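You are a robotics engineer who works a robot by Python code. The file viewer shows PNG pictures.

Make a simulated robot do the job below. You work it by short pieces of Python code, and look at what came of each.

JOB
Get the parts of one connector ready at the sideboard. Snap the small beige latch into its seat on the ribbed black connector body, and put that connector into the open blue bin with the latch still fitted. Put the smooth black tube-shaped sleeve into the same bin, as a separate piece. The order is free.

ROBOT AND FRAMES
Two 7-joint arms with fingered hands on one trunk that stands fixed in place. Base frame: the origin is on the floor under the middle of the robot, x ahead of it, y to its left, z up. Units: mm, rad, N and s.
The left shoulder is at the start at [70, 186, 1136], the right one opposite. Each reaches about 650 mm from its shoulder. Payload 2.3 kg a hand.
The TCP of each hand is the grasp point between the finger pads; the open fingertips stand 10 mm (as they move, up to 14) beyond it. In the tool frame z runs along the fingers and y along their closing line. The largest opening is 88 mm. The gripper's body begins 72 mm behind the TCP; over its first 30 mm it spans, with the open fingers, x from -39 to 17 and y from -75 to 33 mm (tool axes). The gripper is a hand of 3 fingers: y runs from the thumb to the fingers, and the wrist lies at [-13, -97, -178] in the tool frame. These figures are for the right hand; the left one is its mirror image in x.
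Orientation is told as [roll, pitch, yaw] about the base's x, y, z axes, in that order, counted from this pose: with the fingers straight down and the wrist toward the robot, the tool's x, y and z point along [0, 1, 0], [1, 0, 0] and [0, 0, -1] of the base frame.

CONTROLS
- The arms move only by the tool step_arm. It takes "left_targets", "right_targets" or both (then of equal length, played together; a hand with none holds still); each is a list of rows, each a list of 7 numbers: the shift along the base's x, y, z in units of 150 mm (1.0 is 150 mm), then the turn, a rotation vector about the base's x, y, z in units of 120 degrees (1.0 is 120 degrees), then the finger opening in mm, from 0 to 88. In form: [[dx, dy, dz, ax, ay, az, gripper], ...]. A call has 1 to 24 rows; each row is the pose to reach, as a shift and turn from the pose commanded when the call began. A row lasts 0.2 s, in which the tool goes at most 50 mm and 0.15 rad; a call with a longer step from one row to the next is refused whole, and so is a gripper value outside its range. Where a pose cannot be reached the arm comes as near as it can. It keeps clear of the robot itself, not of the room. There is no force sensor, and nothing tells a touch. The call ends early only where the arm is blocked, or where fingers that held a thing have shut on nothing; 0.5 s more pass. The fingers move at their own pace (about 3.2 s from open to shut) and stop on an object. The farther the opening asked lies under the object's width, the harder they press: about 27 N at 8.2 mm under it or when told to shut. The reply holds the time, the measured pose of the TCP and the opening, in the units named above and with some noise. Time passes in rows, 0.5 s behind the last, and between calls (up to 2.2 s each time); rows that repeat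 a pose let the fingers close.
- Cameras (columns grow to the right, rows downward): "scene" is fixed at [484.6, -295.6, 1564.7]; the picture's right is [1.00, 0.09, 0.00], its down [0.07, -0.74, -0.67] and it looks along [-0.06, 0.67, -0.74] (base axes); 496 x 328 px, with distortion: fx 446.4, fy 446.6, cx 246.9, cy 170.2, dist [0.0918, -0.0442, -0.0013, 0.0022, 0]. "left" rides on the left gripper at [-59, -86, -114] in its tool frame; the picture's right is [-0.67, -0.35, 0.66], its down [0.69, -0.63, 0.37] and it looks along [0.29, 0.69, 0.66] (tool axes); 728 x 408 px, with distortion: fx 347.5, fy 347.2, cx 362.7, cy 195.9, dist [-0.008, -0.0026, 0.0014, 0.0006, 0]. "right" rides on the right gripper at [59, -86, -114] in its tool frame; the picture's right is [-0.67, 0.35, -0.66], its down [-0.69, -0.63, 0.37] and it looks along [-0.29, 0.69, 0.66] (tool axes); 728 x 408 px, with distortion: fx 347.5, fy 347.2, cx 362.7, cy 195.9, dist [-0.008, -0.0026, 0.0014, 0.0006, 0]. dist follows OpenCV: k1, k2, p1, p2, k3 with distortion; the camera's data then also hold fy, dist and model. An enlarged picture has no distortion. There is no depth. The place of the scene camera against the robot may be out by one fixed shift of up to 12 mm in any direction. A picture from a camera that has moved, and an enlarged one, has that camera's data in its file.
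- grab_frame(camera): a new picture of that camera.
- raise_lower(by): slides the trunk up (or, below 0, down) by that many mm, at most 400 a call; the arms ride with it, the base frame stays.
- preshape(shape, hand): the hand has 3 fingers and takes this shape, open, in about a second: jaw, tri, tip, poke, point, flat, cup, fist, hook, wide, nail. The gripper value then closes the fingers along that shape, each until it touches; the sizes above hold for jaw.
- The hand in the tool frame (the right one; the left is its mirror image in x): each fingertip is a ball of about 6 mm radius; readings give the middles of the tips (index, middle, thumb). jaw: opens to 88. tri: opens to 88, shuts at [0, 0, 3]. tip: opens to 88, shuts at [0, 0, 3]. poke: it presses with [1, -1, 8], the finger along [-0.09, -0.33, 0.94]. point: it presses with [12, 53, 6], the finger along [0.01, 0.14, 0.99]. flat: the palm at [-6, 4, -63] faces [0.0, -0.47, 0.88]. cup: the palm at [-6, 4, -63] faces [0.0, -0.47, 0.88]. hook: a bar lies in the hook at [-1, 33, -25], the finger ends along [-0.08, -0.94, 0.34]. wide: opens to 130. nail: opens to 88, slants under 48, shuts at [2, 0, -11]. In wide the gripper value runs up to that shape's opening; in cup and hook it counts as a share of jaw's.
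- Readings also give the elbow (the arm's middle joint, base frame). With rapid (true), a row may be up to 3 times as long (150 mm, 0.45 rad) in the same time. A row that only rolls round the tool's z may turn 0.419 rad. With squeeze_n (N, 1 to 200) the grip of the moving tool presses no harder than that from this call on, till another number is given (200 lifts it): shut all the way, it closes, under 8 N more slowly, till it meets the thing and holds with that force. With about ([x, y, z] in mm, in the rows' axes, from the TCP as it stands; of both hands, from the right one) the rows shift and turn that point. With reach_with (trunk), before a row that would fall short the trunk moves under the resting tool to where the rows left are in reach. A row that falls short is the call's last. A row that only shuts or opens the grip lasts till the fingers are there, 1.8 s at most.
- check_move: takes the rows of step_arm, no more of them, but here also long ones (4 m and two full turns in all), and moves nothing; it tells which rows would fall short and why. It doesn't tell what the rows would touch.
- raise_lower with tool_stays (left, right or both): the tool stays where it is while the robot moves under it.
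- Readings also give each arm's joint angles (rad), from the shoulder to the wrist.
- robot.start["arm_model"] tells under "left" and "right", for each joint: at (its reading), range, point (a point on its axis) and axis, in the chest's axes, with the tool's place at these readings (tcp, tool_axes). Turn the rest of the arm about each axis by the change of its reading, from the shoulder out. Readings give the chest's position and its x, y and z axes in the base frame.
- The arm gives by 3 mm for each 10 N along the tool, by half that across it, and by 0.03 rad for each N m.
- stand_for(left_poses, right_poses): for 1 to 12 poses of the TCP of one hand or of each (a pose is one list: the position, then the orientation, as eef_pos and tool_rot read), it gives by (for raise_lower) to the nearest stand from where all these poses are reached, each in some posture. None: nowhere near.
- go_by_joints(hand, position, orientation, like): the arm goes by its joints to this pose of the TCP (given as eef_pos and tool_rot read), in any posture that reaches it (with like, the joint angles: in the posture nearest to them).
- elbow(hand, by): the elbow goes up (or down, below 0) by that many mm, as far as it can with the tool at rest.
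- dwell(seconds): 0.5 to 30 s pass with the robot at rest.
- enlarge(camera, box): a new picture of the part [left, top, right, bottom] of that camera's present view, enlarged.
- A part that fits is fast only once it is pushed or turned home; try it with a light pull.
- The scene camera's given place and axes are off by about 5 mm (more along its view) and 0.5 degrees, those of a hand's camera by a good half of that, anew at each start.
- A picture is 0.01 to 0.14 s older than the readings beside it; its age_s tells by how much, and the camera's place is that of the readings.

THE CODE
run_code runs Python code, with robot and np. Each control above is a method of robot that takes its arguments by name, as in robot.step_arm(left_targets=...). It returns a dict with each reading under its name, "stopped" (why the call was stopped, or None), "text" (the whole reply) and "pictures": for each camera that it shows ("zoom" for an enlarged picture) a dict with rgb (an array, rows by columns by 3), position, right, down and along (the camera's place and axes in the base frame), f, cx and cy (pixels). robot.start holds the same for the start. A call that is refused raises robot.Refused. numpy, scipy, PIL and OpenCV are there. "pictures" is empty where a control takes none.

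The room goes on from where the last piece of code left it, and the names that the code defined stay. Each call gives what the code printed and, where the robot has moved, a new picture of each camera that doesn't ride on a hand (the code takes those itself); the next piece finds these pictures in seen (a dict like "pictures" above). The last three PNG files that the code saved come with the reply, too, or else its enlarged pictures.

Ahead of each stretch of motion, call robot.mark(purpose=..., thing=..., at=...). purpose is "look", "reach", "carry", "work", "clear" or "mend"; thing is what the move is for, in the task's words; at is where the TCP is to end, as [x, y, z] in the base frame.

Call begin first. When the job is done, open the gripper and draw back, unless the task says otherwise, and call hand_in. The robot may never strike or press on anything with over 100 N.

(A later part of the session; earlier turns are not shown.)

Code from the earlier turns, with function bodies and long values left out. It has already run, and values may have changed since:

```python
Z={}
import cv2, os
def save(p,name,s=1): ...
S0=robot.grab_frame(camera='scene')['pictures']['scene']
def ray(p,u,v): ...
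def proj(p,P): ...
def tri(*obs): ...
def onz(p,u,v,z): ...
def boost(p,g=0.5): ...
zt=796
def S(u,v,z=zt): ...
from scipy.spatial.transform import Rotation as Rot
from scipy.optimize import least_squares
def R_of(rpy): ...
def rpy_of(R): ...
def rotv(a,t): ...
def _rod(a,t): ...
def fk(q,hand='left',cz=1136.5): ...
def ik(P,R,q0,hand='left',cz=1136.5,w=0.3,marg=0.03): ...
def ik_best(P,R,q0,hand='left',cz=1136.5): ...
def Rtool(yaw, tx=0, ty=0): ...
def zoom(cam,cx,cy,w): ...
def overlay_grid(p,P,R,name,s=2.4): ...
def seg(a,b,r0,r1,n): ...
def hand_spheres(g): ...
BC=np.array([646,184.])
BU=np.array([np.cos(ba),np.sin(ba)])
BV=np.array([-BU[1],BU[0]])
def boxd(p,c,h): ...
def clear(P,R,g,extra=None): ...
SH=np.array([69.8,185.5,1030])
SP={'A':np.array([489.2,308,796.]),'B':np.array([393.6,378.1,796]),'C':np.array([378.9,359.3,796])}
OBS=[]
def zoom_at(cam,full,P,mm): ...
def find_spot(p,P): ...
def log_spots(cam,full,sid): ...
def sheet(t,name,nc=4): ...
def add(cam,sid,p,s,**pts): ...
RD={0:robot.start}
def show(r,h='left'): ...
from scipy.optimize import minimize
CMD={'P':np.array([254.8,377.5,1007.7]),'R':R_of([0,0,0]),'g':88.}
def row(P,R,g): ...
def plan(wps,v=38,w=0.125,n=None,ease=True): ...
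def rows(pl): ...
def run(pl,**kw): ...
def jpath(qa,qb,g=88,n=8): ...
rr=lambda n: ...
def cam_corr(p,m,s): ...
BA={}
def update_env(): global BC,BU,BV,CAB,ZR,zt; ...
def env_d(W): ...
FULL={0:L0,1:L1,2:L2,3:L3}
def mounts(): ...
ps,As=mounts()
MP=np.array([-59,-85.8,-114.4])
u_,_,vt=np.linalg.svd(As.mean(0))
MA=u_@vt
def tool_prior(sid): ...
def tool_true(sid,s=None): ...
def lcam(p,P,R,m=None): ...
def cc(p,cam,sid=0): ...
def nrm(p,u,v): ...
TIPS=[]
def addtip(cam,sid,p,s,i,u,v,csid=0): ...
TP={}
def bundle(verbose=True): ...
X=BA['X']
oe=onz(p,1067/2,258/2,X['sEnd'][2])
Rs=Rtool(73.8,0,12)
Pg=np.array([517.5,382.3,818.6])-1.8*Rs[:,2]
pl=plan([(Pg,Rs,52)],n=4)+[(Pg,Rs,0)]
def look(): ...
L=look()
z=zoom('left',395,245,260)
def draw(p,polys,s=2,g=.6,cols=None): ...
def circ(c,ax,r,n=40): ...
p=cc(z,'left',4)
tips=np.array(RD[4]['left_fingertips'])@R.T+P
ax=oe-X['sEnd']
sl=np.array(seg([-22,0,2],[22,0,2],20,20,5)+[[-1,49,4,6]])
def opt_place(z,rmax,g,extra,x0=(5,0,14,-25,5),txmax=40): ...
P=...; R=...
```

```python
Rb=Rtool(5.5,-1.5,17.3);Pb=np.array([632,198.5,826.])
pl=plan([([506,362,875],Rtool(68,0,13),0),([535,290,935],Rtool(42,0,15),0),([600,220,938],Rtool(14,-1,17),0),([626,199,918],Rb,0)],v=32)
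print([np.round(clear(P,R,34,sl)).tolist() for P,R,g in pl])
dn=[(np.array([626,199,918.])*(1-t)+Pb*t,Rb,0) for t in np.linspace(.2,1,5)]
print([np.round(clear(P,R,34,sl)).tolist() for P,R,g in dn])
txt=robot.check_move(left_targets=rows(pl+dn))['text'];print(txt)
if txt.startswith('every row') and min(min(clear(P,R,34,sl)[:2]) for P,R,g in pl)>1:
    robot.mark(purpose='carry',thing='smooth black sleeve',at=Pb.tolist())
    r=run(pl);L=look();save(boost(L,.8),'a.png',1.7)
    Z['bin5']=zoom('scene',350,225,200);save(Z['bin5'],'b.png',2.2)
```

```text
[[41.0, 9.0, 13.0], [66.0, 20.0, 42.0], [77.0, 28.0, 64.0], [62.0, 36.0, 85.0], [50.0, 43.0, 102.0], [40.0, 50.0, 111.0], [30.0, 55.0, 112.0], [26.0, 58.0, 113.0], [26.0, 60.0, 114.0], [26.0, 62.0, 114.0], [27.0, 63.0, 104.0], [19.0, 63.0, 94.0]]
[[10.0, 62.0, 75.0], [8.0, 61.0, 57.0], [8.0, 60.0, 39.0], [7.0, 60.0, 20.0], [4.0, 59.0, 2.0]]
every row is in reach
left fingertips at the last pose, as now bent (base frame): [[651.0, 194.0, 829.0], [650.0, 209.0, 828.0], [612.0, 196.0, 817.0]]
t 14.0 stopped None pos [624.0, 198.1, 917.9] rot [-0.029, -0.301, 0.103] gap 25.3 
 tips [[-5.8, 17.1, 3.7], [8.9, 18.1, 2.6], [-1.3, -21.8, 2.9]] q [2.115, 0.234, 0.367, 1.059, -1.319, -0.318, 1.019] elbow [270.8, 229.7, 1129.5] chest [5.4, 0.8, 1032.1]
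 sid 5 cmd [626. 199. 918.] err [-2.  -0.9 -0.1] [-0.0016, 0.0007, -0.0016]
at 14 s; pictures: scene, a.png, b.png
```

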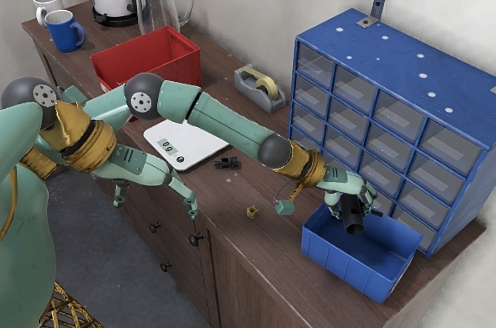

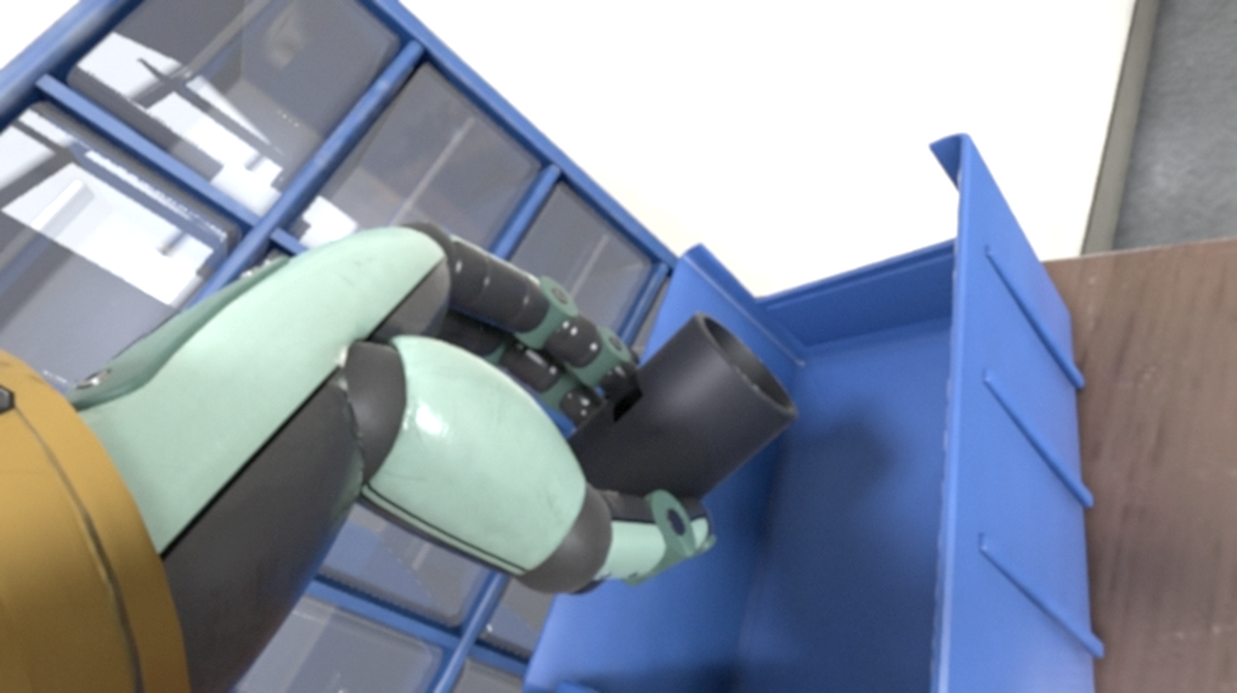

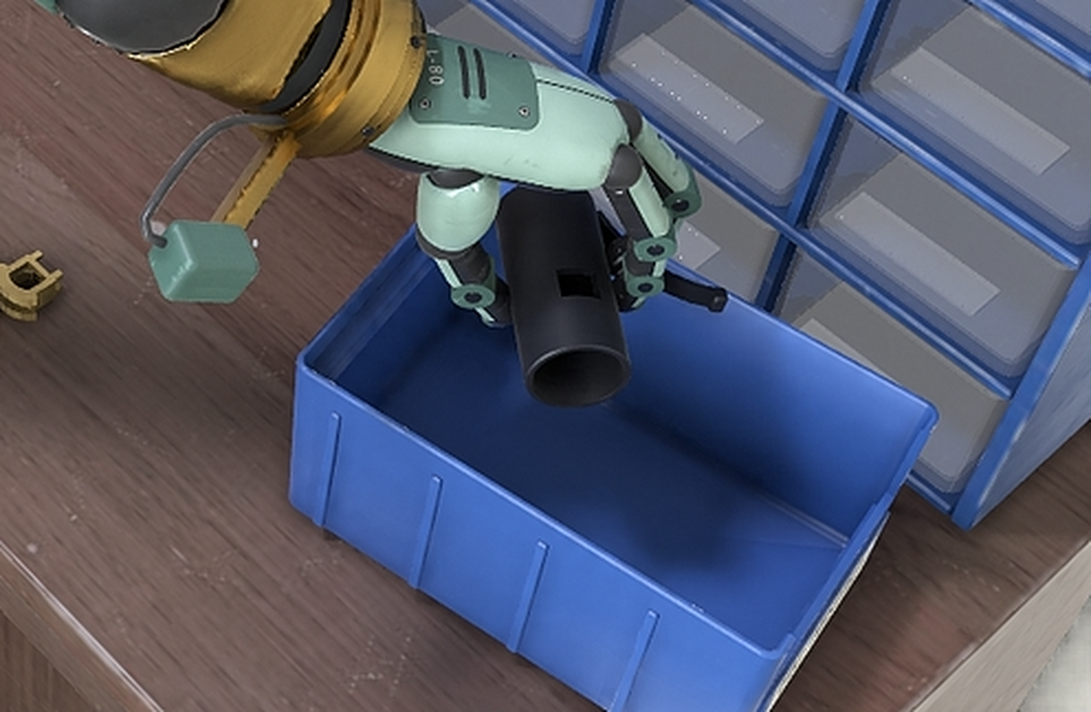

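```python
zr=zoom('left',600,250,330);Z['Lr5']=zr
p=cc(FULL[5],'left',5)
def B(u,v,z): return np.r_[BC+u*BU+v*BV,z]
def ring(hu,hv,z):
    c=[B(-hu,-hv,z),B(hu,-hv,z),B(hu,hv,z),B(-hu,hv,z),B(-hu,-hv,z)]
    return np.vstack([np.linspace(c[i],c[i+1],10) for i in range(4)])
save(draw(p,[ring(88,58,ZR),ring(76,51,805)],1.7,.8),'a.png')
P,R=tool_true(5);ps_=cc(Z['bin5'],'scene');s=np.vstack([hand_spheres(27),sl]);W=s[:,:3]@R.T+P
save(draw(ps_,[ring(88,58,ZR),ring(76,51,805)]+[circ(w,w-ps_['position'],r_) for w,r_ in zip(W,s[:,3])],2.2,.8),'b.png')
print('floor corner',tri((p,801/1.7,364/1.7),(ps_,846/2.2,547/2.2)))
def opt_u(u,z,g,extra,x0=(0,0,18,5),txr=(-25,25),rmax=422):
    def PR(x): return B(u,x[3],z),Rtool(*x[:3])
    def f(x):
        P,R=PR(x);r=np.linalg.norm(P+R@[13,-97,-178]-SH)
        return -min(clear(P,R,g,extra)[:2])+3*max(0,r-rmax)+3*max(0,abs(x[3])-40,x[1]-txr[1],txr[0]-x[1])
    rs=[minimize(f,np.array(x0)+np.random.randn(4)*[20,8,5,6],method='Nelder-Mead',options=dict(maxfev=500)) for _ in range(5)]
    b=min(rs,key=lambda s:s.fun);return b.x,round(-b.fun,1)
for u in (-10,0,10,20):
    for zz in (826,834): print('sleeve',u,zz,*opt_u(u,zz,42,sl))
cn=np.array(seg([-20,0,2],[20,0,2],13,13,5))
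for u in (-50,-40,-30):
    for zz in (822,832): print('conn',u,zz,*opt_u(u,zz,32,cn,x0=(10,0,8,10)))
```

```text
floor corner (array([736.7, 177.7, 809.1]), [0.5, 0.5])
sleeve -10 826 [-1.58  0.65 20.46  7.61] 3.9
sleeve -10 834 [ 0.83 -3.8  19.41  5.83] 7.7
sleeve 0 826 [-4.78  2.55 24.62  4.2 ] -1.1
sleeve 0 834 [-0.76 -3.58 24.35  6.93] 5.3
sleeve 10 826 [-2.13 -1.68 27.74 -1.75] -7.3
sleeve 10 834 [-1.67 -4.27 28.37  2.16] -1.6
sleeve 20 826 [-1.75  1.66 36.66 -0.64] -14.0
sleeve 20 834 [ 10.19 -25.    22.78 -15.89] -8.7
conn -50 822 [32.14 -3.56  6.5   0.19] -2.1
conn -50 832 [36.24 -3.86  8.38  3.03] 0.9
conn -40 822 [24.76 -5.01  7.71  1.97] 1.4
conn -40 832 [26.17 -6.26  6.53  0.17] 3.4
conn -30 822 [18.44 -6.17 10.27  3.15] 3.4
conn -30 832 [ 9.3   5.86 13.8  12.23] 5.1
at 14 s; pictures: a.png, b.png
```

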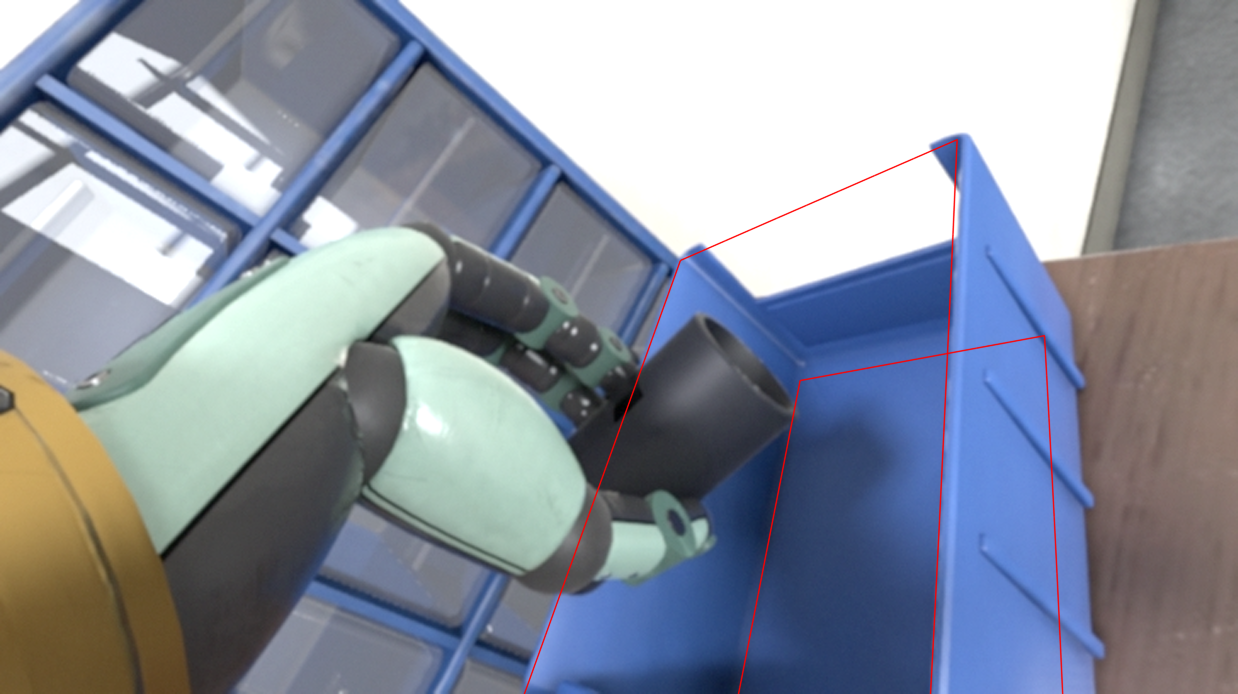

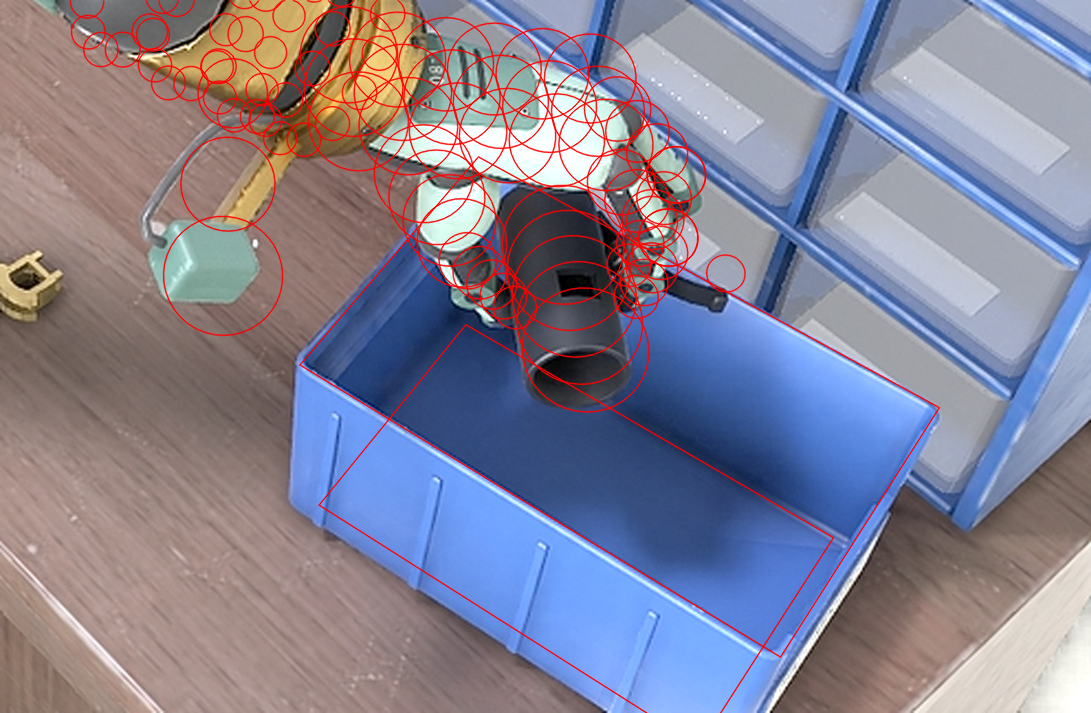

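```python
add('scene',0,Z['bin5'],2.2,rib4=(651,614),rib3=(542,545),rib2=(437,479))
add('left',5,FULL[5],1.7,rib4=(989,250),rib3=(986,374),rib2=(982,539))
add('scene',0,Z['bin5'],2.2,hO=(577,375),hwON=(563,297),hwCN=(557,270))
add('left',5,FULL[5],1.7,hO=(746,365),hwON=(641,394),hwCN=(613,422))
bundle(False);update_env()
for rmax in (428,434,438):
  for u in (5,15):
    x,c=opt_u(u,828,42,sl,txr=(-6,6),rmax=rmax)
    P,R=B(u,x[3],828),Rtool(*x[:3])
    print(rmax,u,x,c,P,robot.check_move(left_targets=rows(plan([(P,R,0)],n=5)))['text'].split('\n')[0])
```

```text
tip left 3 [-0.78 -0.51]
  tip left 3 [0.72 0.5 ]
rms 0.45 max 2.2 z 801.61 +- 0.86
scene [ 3.16  5.2  -3.86] [ 4.99 -8.93  7.37]
left [-0.92 -1.28 -0.76] [ 0.87  2.42 -1.32]
right [0.99 2.72 0.16] [ 0.26  3.06 -3.21]
left sd [0.56 0.49 0.94]
rim z [(array([537.6, 181.9, 888.2]), [0.2, 0.5, 0.6]), (array([600.1, 275.7, 891.4]), [0.5, 1.3, 0.9])] BC [642.77 181.21] ang -33.14097327715622 size 178.16104706297443 117.16895507971802
428 5 [-4.59  3.24 24.68  7.84] 1.7 [651.25 185.04 828.  ] every row is in reach
428 15 [-4.65  1.02 28.2   1.22] -4.5 [656.   174.03 828.  ] every row is in reach
434 5 [-0.53 -3.06 20.25  5.9 ] 5.8 [650.19 183.41 828.  ] every row is in reach
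434 15 [-3.78 -6.   23.39 -3.15] -0.1 [653.61 170.36 828.  ] every row is in reach
438 5 [-0.55 -4.33 18.05  4.93] 8.4 [649.66 182.6  828.  ] every row is in reach
438 15 [-8.41  0.16 22.75  0.1 ] 1.8 [655.39 173.09 828.  ] every row is in reach
at 14 s; pictures: scene
```

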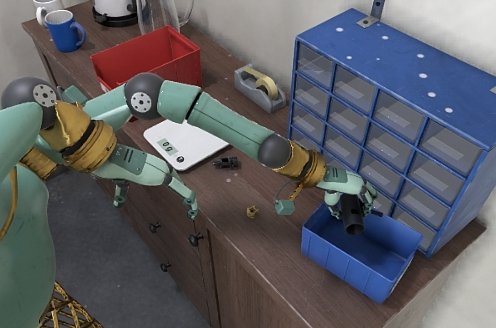

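```python
x,c=opt_u(8,827,42,sl,txr=(-3,3),rmax=436);print(x,c)
Pb,Rb=B(8,x[3],827),Rtool(*x[:3])
pl=plan([(Pb+[-5,2,45],Rb,0),(Pb,Rb,0)],n=7)
print([np.round(clear(P,R,34,sl)).tolist() for P,R,g in pl])
if min(clear(P,R,34,sl)[0] for P,R,g in pl)>2.5:
    robot.mark(purpose='carry',thing='smooth black sleeve',at=Pb.round().tolist())
    r=run(pl);L=look();save(boost(L,.7),'a.png',1.7)
    z=zoom('scene',350,225,200);save(boost(z,.7),'b.png',2.2)
```

```text
[-7.74  2.23 21.84  5.72] 5.0
[[16.0, 63.0, 90.0], [11.0, 64.0, 80.0], [8.0, 65.0, 67.0], [7.0, 63.0, 52.0], [7.0, 62.0, 35.0], [6.0, 61.0, 14.0], [5.0, 61.0, 3.0]]
t 16.1 stopped None pos [653.1, 180.9, 826.8] rot [0.045, -0.365, -0.155] gap 25.7 
 tips [[-5.0, 18.0, 2.8], [8.9, 18.1, 2.6], [-1.3, -21.8, 2.9]] q [1.621, 0.262, 0.75, 0.623, -1.23, -0.175, 0.374] elbow [296.9, 229.7, 1026.8] chest [5.7, 0.6, 1032.1]
 sid 6 cmd [652.6  181.62 827.  ] err [ 0.5  -0.72 -0.2 ] [0.0053, 0.0153, -0.0031]
at 16 s; pictures: scene, a.png, b.png
```

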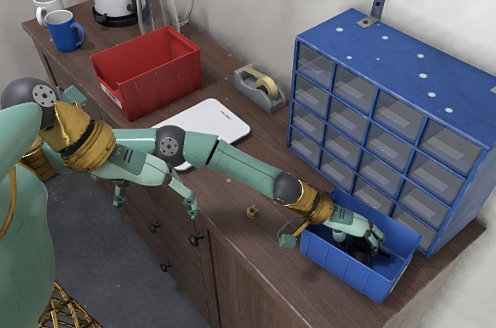

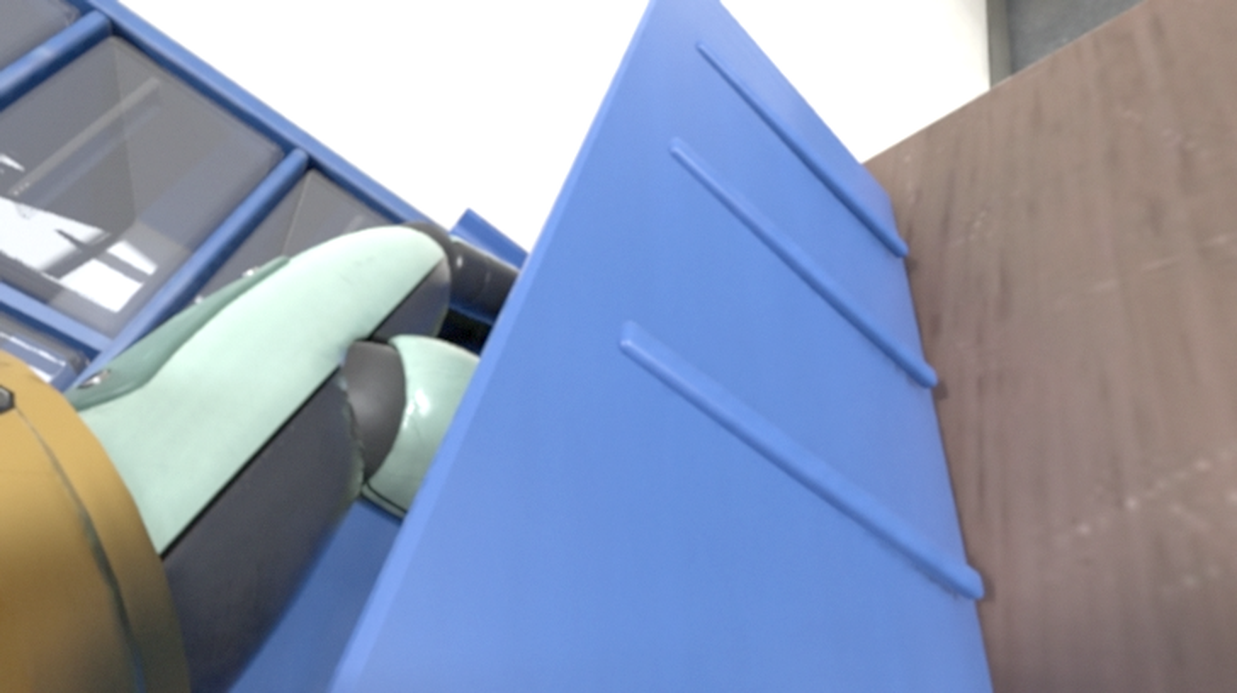

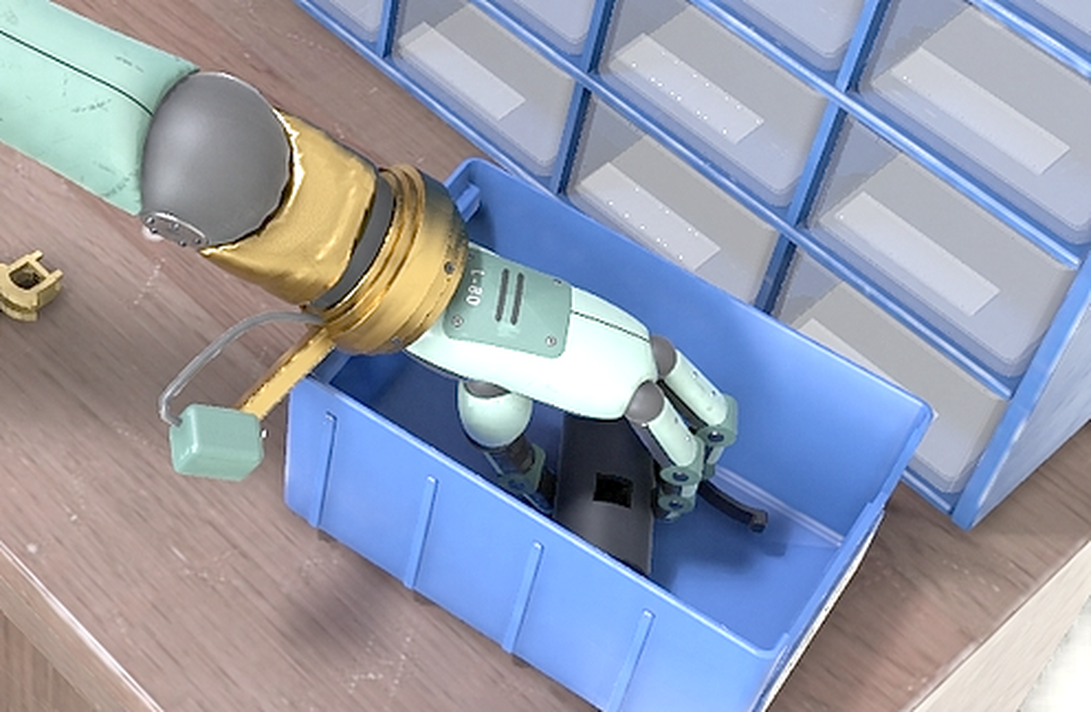

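```python
robot.mark(purpose='clear',thing='smooth black sleeve',at=[590,205,935])
P1=Pb+[0,0,3]
pl=[(P1,Rb,30),(P1,Rb,48)]
sv=dict(CMD);CMD.update(P=P1,g=48)
pl+=plan([(Pb+[-6,2,50],Rb,48),(Pb+[-22,8,95],Rtool(-12,6,20),48),([590,205,935],Rtool(-18,14,16),48)],v=30);CMD.update(sv)
print([np.round(clear(P,R,48)).tolist() for P,R,g in pl])
r=run(pl);L=look();save(boost(L,.7),'a.png',1.7)
z=zoom('scene',350,225,200);Z['bin7']=z;save(boost(z,.7),'b.png',2.2)
```

```text
[[6.0, 66.0, 8.0], [6.0, 66.0, 8.0], [9.0, 66.0, 23.0], [16.0, 68.0, 50.0], [29.0, 73.0, 80.0], [37.0, 80.0, 103.0], [29.0, 92.0, 114.0], [28.0, 99.0, 117.0]]
t 18.9 stopped None pos [588.1, 206.5, 935.6] rot [0.249, -0.275, -0.382] gap 47.5 
 tips [[-5.2, 30.4, 4.3], [9.5, 29.9, 3.2], [0.4, -31.1, 3.1]] q [2.217, 0.503, 0.579, 1.306, -1.447, -0.326, 0.443] elbow [249.6, 284.4, 1139.2] chest [4.3, 1.5, 1030.8]
 sid 7 cmd [590. 205. 935.] err [-1.9  1.5  0.6] [-0.0059, -0.0022, 0.0001]
at 19 s; pictures: scene, a.png, b.png
```

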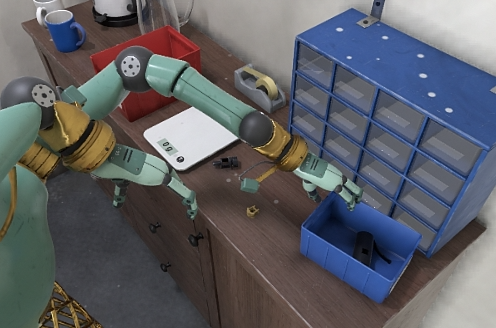

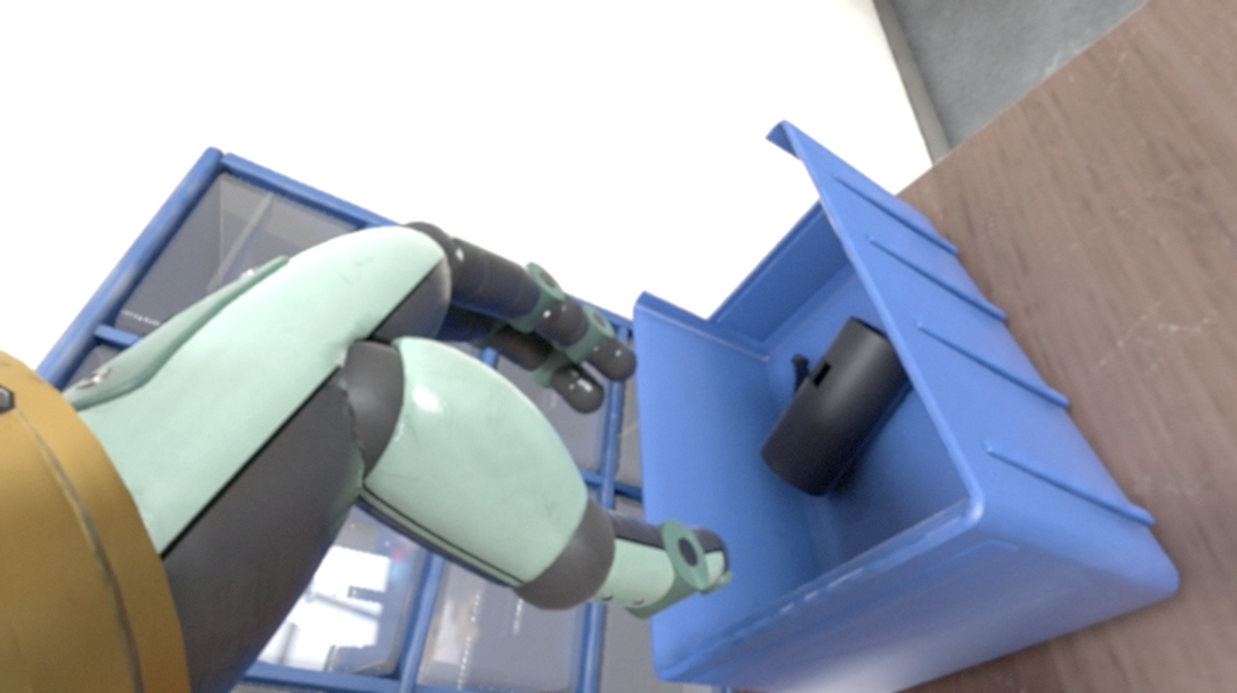

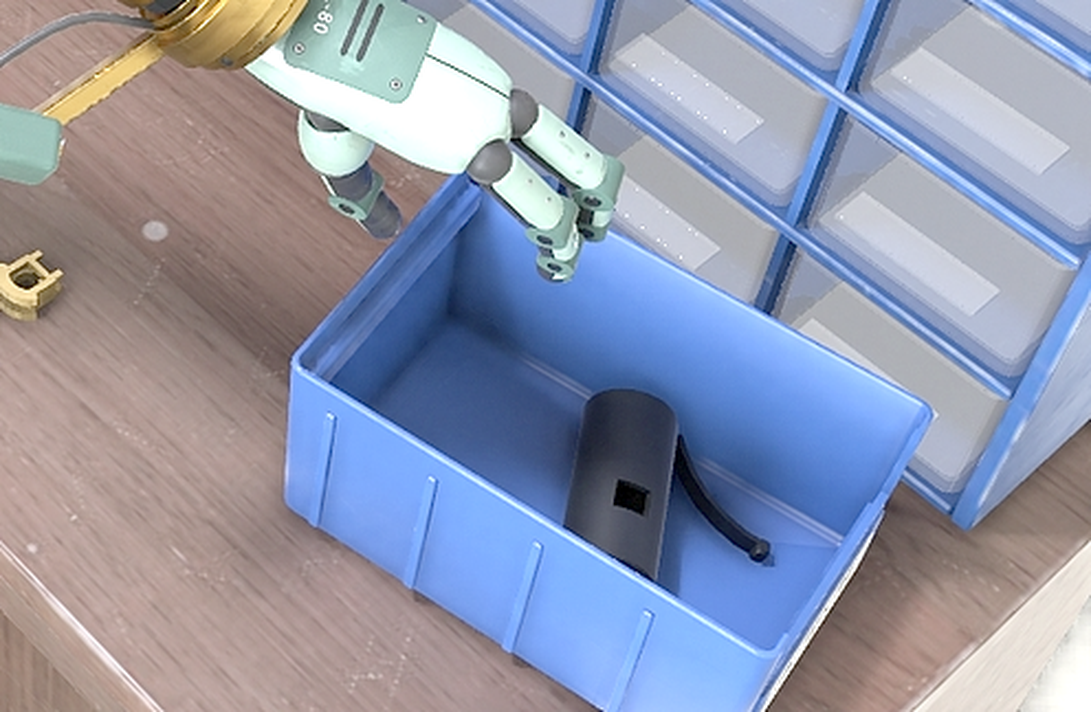

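```python
# latch frame: x = toward R, y = insertion direction, z = up as it lies; origin between cap corners
LN=['cw','ct','rail','fw','ft','fe','iw','ie','pw','pe','pt']
LP=dict(zip(LN,[11.55,6.4,3.7,8.4,5.8,12,5.5,9.7,7.6,16.5,5.5]))
def lkp(a):
    k={}
    for n,s in (('L',-1),('R',1)):
        k['cap'+n]=[s*a['cw'],0,a['ct']];k['bot'+n]=[s*a['cw'],0,-a['ct']];k['low'+n]=[s*a['cw'],0,-a['ct']+a['rail']];k['upp'+n]=[s*a['cw'],0,a['ct']-a['rail']]
        k['end'+n]=[s*a['fw'],a['fe'],a['ft']];k['enb'+n]=[s*a['fw'],a['fe'],-a['ft']];k['in'+n]=[s*a['iw'],a['ie'],a['ft']]
        k['peg'+n]=[s*a['pw'],a['pe'],a['pt']];k['peb'+n]=[s*a['pw'],a['pe'],-a['pt']]
    return k
add('left',1,Z['Ll1'],2,enbL=(560,629),pegL=(334,497),pebL=(459,631),pegR=(381,194),uppL=(746,540))
add('left',0,Z['Ll2'],2,enbL=(588,685),pegL=(388,572),pebL=(488,679),pegR=(421,283),uppL=(790,642))
add('right',0,Z['Rl2'],2,pegL=(535,124),pegR=(943,167),uppL=(409,445))
add('scene',0,Z['Sl'],2.4,pegL=(655,139),pegR=(822,293),enbR=(762,462),uppR=(644,511))
lo=[(o[0],cc(o[3],o[1],o[2]),o[4],o[5]) for o in OBS if o[0] in lkp(LP)]
def f(x):
    a=dict(zip(LN,x[6:]));k=lkp(a);R=Rot.from_euler('xyz',x[3:6]).as_matrix()
    return np.concatenate([(proj(p,x[:3]+R@k[n])[0]-[u,v])*((x[:3]-p['position'])@p['along'])/p['f'] for n,p,u,v in lo])
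s=least_squares(f,np.r_[434,265,808,-.06,0,-.785,list(LP.values())]);LP=dict(zip(LN,s.x[6:].round(2).tolist()))
LT=s.x[:3].copy();LR=Rot.from_euler('xyz',s.x[3:6]).as_matrix()
print(LT,np.degrees(s.x[3:6]),LP,'rms',s.fun.std(),'zt',zt)
def latch_wire(a=None):
    a=a or LP;w=[]
    Rc=13.4;yc=np.sqrt(Rc**2-a['cw']**2);t=np.linspace(-1,1,13)*np.arcsin(a['cw']/Rc)
    for z in (a['ct'],a['ct']-a['rail'],-a['ct']+a['rail'],-a['ct']):
        arc=np.c_[Rc*np.sin(t),yc-Rc*np.cos(t),np.full(13,z)];y1=yc*(1-a['fw']/a['cw'])
        w.append(np.vstack([[-a['fw'],y1,z],arc,[a['fw'],y1,z]]))
    for sz in (1,-1):
        w.append(np.array([[-a['fw'],y1,sz*a['ft']],[-a['fw'],a['fe'],sz*a['ft']],[a['fw'],a['fe'],sz*a['ft']],[a['fw'],y1,sz*a['ft']]]))
        w.append(np.array([[sz*a['fw'],a['fe'],a['ft']],[sz*a['fw'],a['fe'],-a['ft']]]))
        for sx in (1,-1):
            w.append(np.array([[sx*a['pw'],a['fe'],sz*a['pt']],[sx*a['pw'],a['pe'],sz*a['pt']],[sx*(a['pw']-2.7),a['pe'],sz*a['pt']],[sx*(a['pw']-2.7),a['fe'],sz*a['pt']]]))
            w.append(np.array([[sx*a['cw'],0,sz*a['ct']],[sx*a['cw'],0,sz*(a['ct']-a['rail'])]]))
    return w
def tw(w,T,R): return [x@R.T+T for x in w]
save(draw(cc(Z['Ll1'],'left',1),tw(latch_wire(),LT,LR),1.6,None),'a.png')
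# body frame: x along the axis toward the ribs, z out of the seat; origin on the axis, middle of the window
X=BA['X'];print({k:X[k] for k in ('nRi','nRo','fRi','fRo','barb')})
BP=dict(hl=7.2,hw=9.3,ow=11.5,h=5.2,r=12.5)
def body_wire(b=None):
    b=b or BP;w=[]
    for x in (-b['hl'],b['hl']): w.append(circ([x,0,0],[1,0,0],b['r']-.3))
    w.append(circ([-b['hl']-3.2,0,0],[1,0,0],b['r']-.3));w.append(circ([27.3,0,0],[1,0,0],b['r']));w.append(circ([-28.3,0,0],[1,0,0],2.8));w.append(circ([b['hl'],0,0],[1,0,0],4.5))
    for s in (1,-1):
        w.append(np.array([[-b['hl'],s*b['hw'],b['h']],[b['hl'],s*b['hw'],b['h']],[b['hl'],s*b['ow'],b['h']],[-b['hl'],s*b['ow'],b['h']],[-b['hl'],s*b['hw'],b['h']]]))
        w.append(np.array([[-b['hl'],s*b['hw'],-b['h']],[b['hl'],s*b['hw'],-b['h']]]))
    return w
m=(X['nRi']+X['fRi']+X['nRo']+X['fRo'])/4;ya=np.arctan2(*(m-X['barb'])[[1,0]]);print(np.degrees(ya),m)
BR=rotv([0,0,1],ya);BT=m-BR@[7.2,0,5.2];print(BT)
save(draw(cc(Z['Sb'],'scene'),tw(body_wire(),BT,BR),2.4,.5),'b.png');save(draw(cc(Z['Lb1'],'left',1),tw(body_wire(),BT,BR),1.8,.5),'c.png')
```

```text
[433.93 264.16 808.01] [ -3.04  -0.23 -45.07] {'cw': 11.6, 'ct': 6.53, 'rail': 3.91, 'fw': 8.41, 'ft': 5.48, 'fe': 12.06, 'iw': 5.54, 'ie': 9.91, 'pw': 7.42, 'pe': 16.68, 'pt': 5.52} rms 0.07144122835487096 zt 801.6081402097936
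{'nRi': array([372.01, 390.03, 819.4 ]), 'nRo': array([372.56, 387.81, 819.37]), 'fRi': array([368.25, 408.34, 819.02]), 'fRo': array([367.5 , 410.45, 819.57]), 'barb': array([335.53, 391.69, 812.86])}
12.20157676089661 [370.08 399.16 819.34]
[363.04 397.63 814.14]
at 19 s; pictures: a.png, b.png, c.png
```

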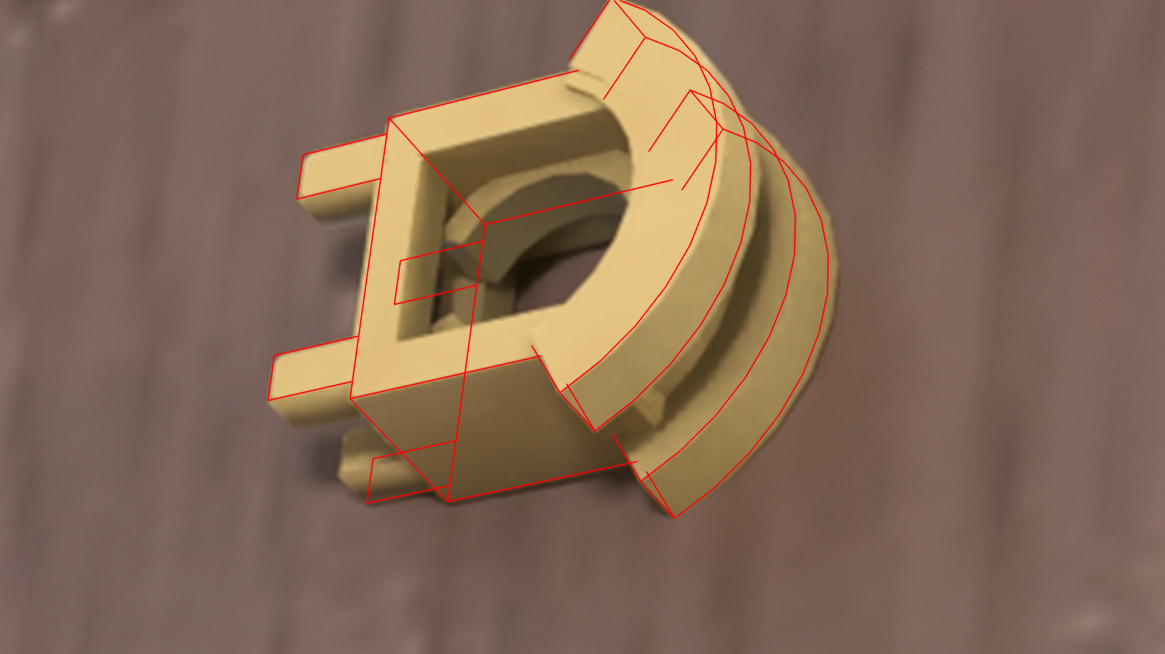

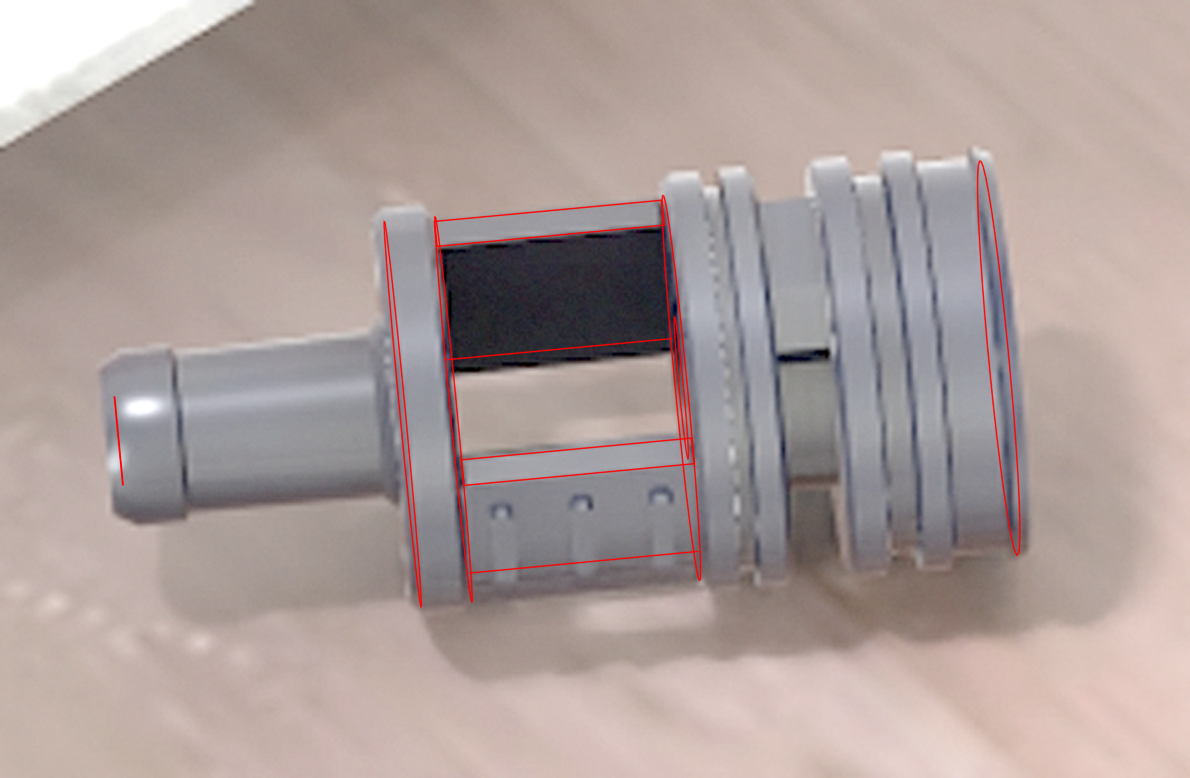

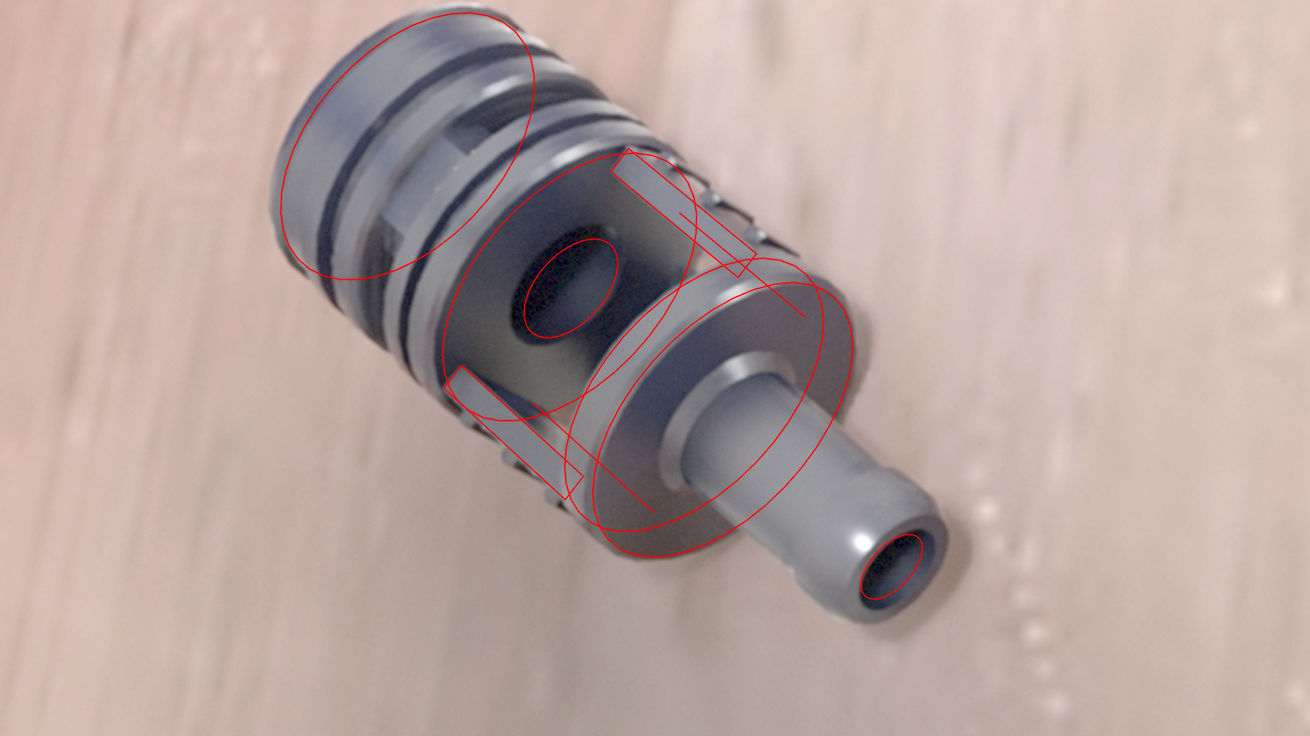

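```python
GL=np.array([0,5.0,0.9]);G=LT+LR@GL
Rg=Rtool(-45,45)
robot.mark(purpose='reach',thing='small beige latch',at=G.round().tolist())
r=robot.preshape(shape='tip',hand='left');RD[max(RD)+1]=r;show(r);CMD['g']=88
L=look();save(boost(L,.7),'a.png',1.7)
z=zoom_at('scene',cc(S0,'scene'),[575,200,960],240);Z['tip8']=z;save(boost(z,.7),'b.png',2.2)
Pp=G-45*Rg[:,2]
pl=plan([([500,225,925],Rtool(-32,30,8),60),([435,245,880],Rtool(-42,42,2),36),(Pp,Rg,36)],v=30)
print(len(pl),[np.round(clear(P,R,88)).tolist() for P,R,g in pl],np.round(clear(G-3*Rg[:,2],Rg,36)))
print(robot.check_move(left_targets=rows(pl+[(G,Rg,36)]))['text'])
print(robot.check_move(left_targets=rows(pl+[(G,Rg,36),(G+[0,0,30],Rg,36),([420,310,870],Rtool(-10,25),36),([400,350,875],Rtool(30,0),36),([380,385,865],Rtool(70,-25),36),([363,398,850],Rtool(102,-42),36),([363,398,825],Rtool(102,-42),36)]))['text'])
```

```text
t 19.8 stopped None pos [587.9, 206.8, 935.1] rot [0.25, -0.273, -0.381] gap 79.8 
 tips [[-1.7, 46.6, 3.2], [7.4, -3.6, -37.5], [0.9, -48.5, 1.4]] q [2.218, 0.503, 0.578, 1.309, -1.447, -0.326, 0.445] elbow [246.6, 283.6, 1138.6] chest [4.8, 1.6, 1030.8]
9 [[36.0, 102.0, 112.0], [50.0, 120.0, 112.0], [38.0, 138.0, 110.0], [30.0, 154.0, 108.0], [33.0, 167.0, 99.0], [49.0, 180.0, 84.0], [64.0, 192.0, 65.0], [76.0, 202.0, 41.0], [81.0, 206.0, 27.0]] [ 86. 177.  -3.]
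every row is in reach
left fingertips at the last pose, as now bent (base frame): [[472.0, 235.0, 807.0], [419.0, 253.0, 842.0], [403.0, 304.0, 808.0]]
every row is in reach
left fingertips at the last pose, as now bent (base frame): [[354.0, 445.0, 823.0], [332.0, 389.0, 850.0], [374.0, 349.0, 824.0]]
at 22 s; pictures: scene, a.png, b.png
```

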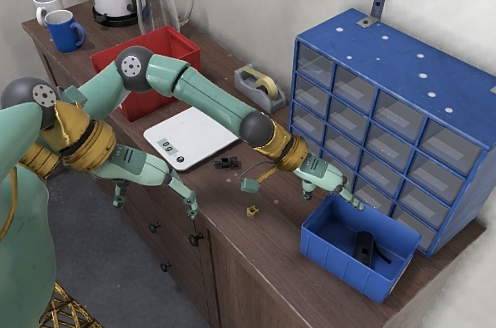

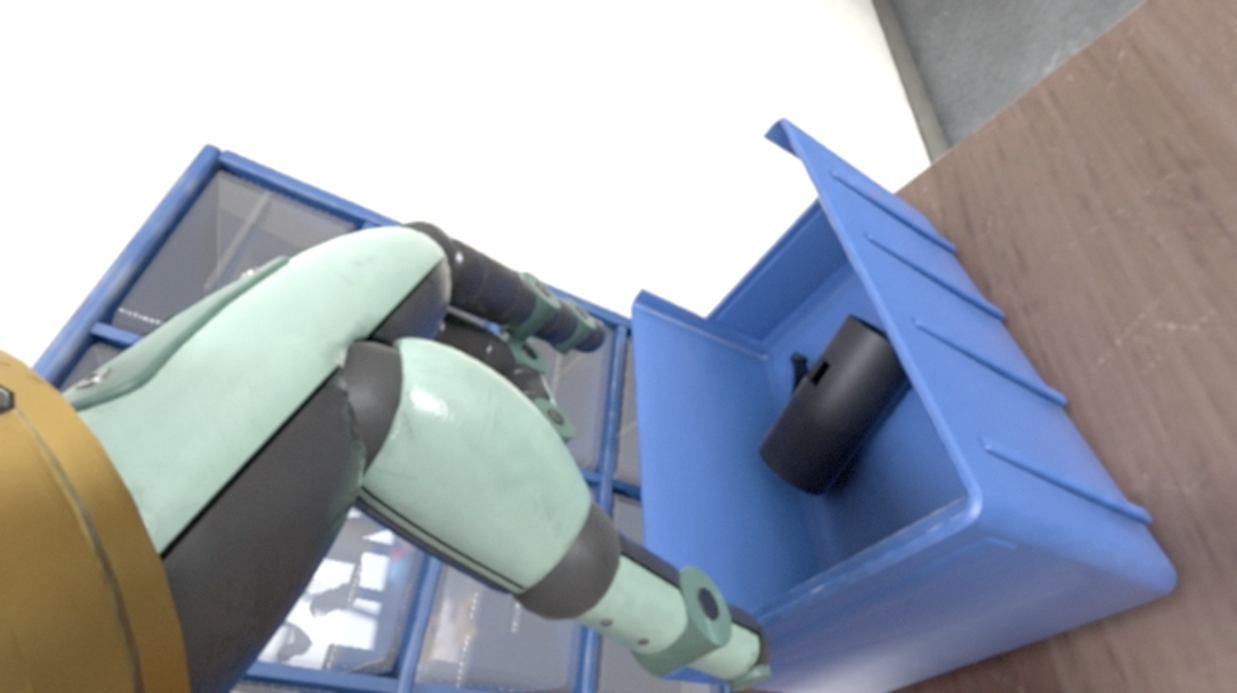

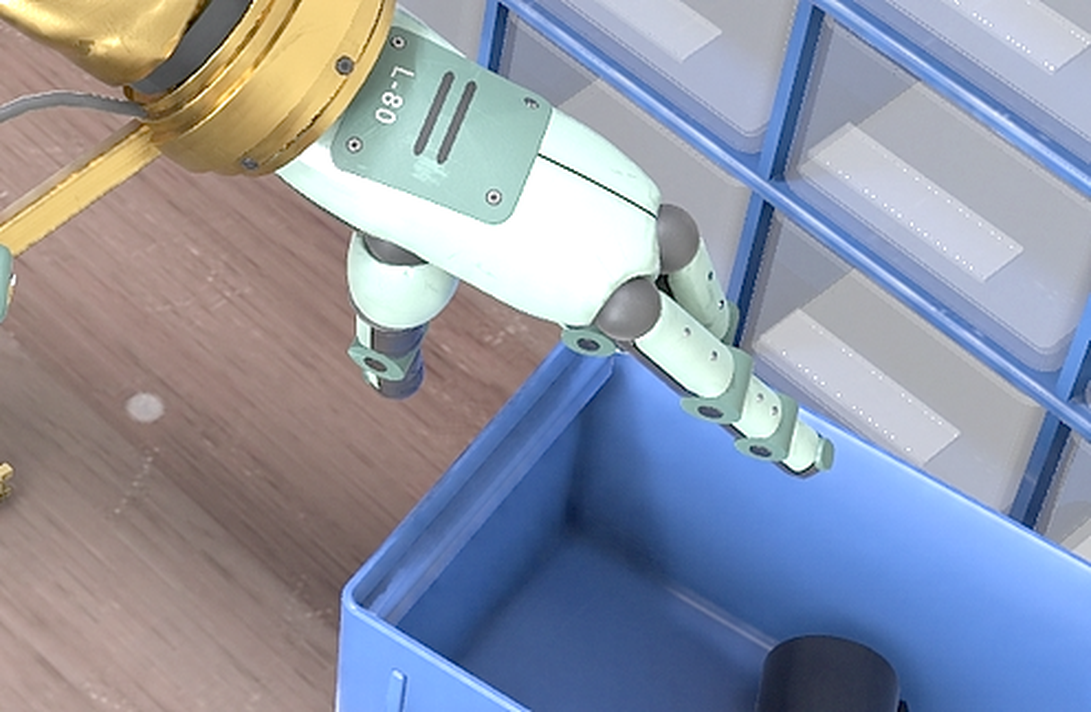

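```python
Rg=Rtool(-45,43)
Pp=G-33*Rg[:,2]
pl=plan([([500,225,925],Rtool(-32,28,8),45),([432,247,875],Rtool(-43,41,1),33),(Pp,Rg,33)],n=11)
r=run(pl);L=look();sid=max(RD);t=log_spots('left',L,sid)
Z['Ll9']=zoom_at('left',cc(L,'left',sid),G+[-8,-8,12],130);save(Z['Ll9'],'a.png',2)
Z['Sl9']=zoom_at('scene',cc(S0,'scene'),G+[-15,-15,20],130);save(Z['Sl9'],'b.png',2.4)
R9=robot.grab_frame(camera='right')['pictures']['right']
Z['Rl9']=zoom_at('right',R9,G+[-10,-10,15],130);save(Z['Rl9'],'c.png',2)
```

```text
t 27.1 stopped None pos [421.8, 251.6, 830.6] rot [0.747, 0.005, -0.787] gap 34.3 
 tips [[0.1, 23.0, 2.5], [8.1, -2.3, -40.2], [0.1, -23.6, 1.4]] q [2.166, 1.183, 0.567, 2.337, -2.847, -0.883, 0.693] elbow [162.1, 391.3, 1068.0] chest [4.7, 3.2, 1031.1]
 sid 9 cmd [421.58 251.8  832.78] err [ 0.22 -0.2  -2.18] [0.0011, 0.006, -0.0016]
left A [469.99 296.44 801.61]
at 27 s; pictures: scene, a.png, b.png, c.png
```

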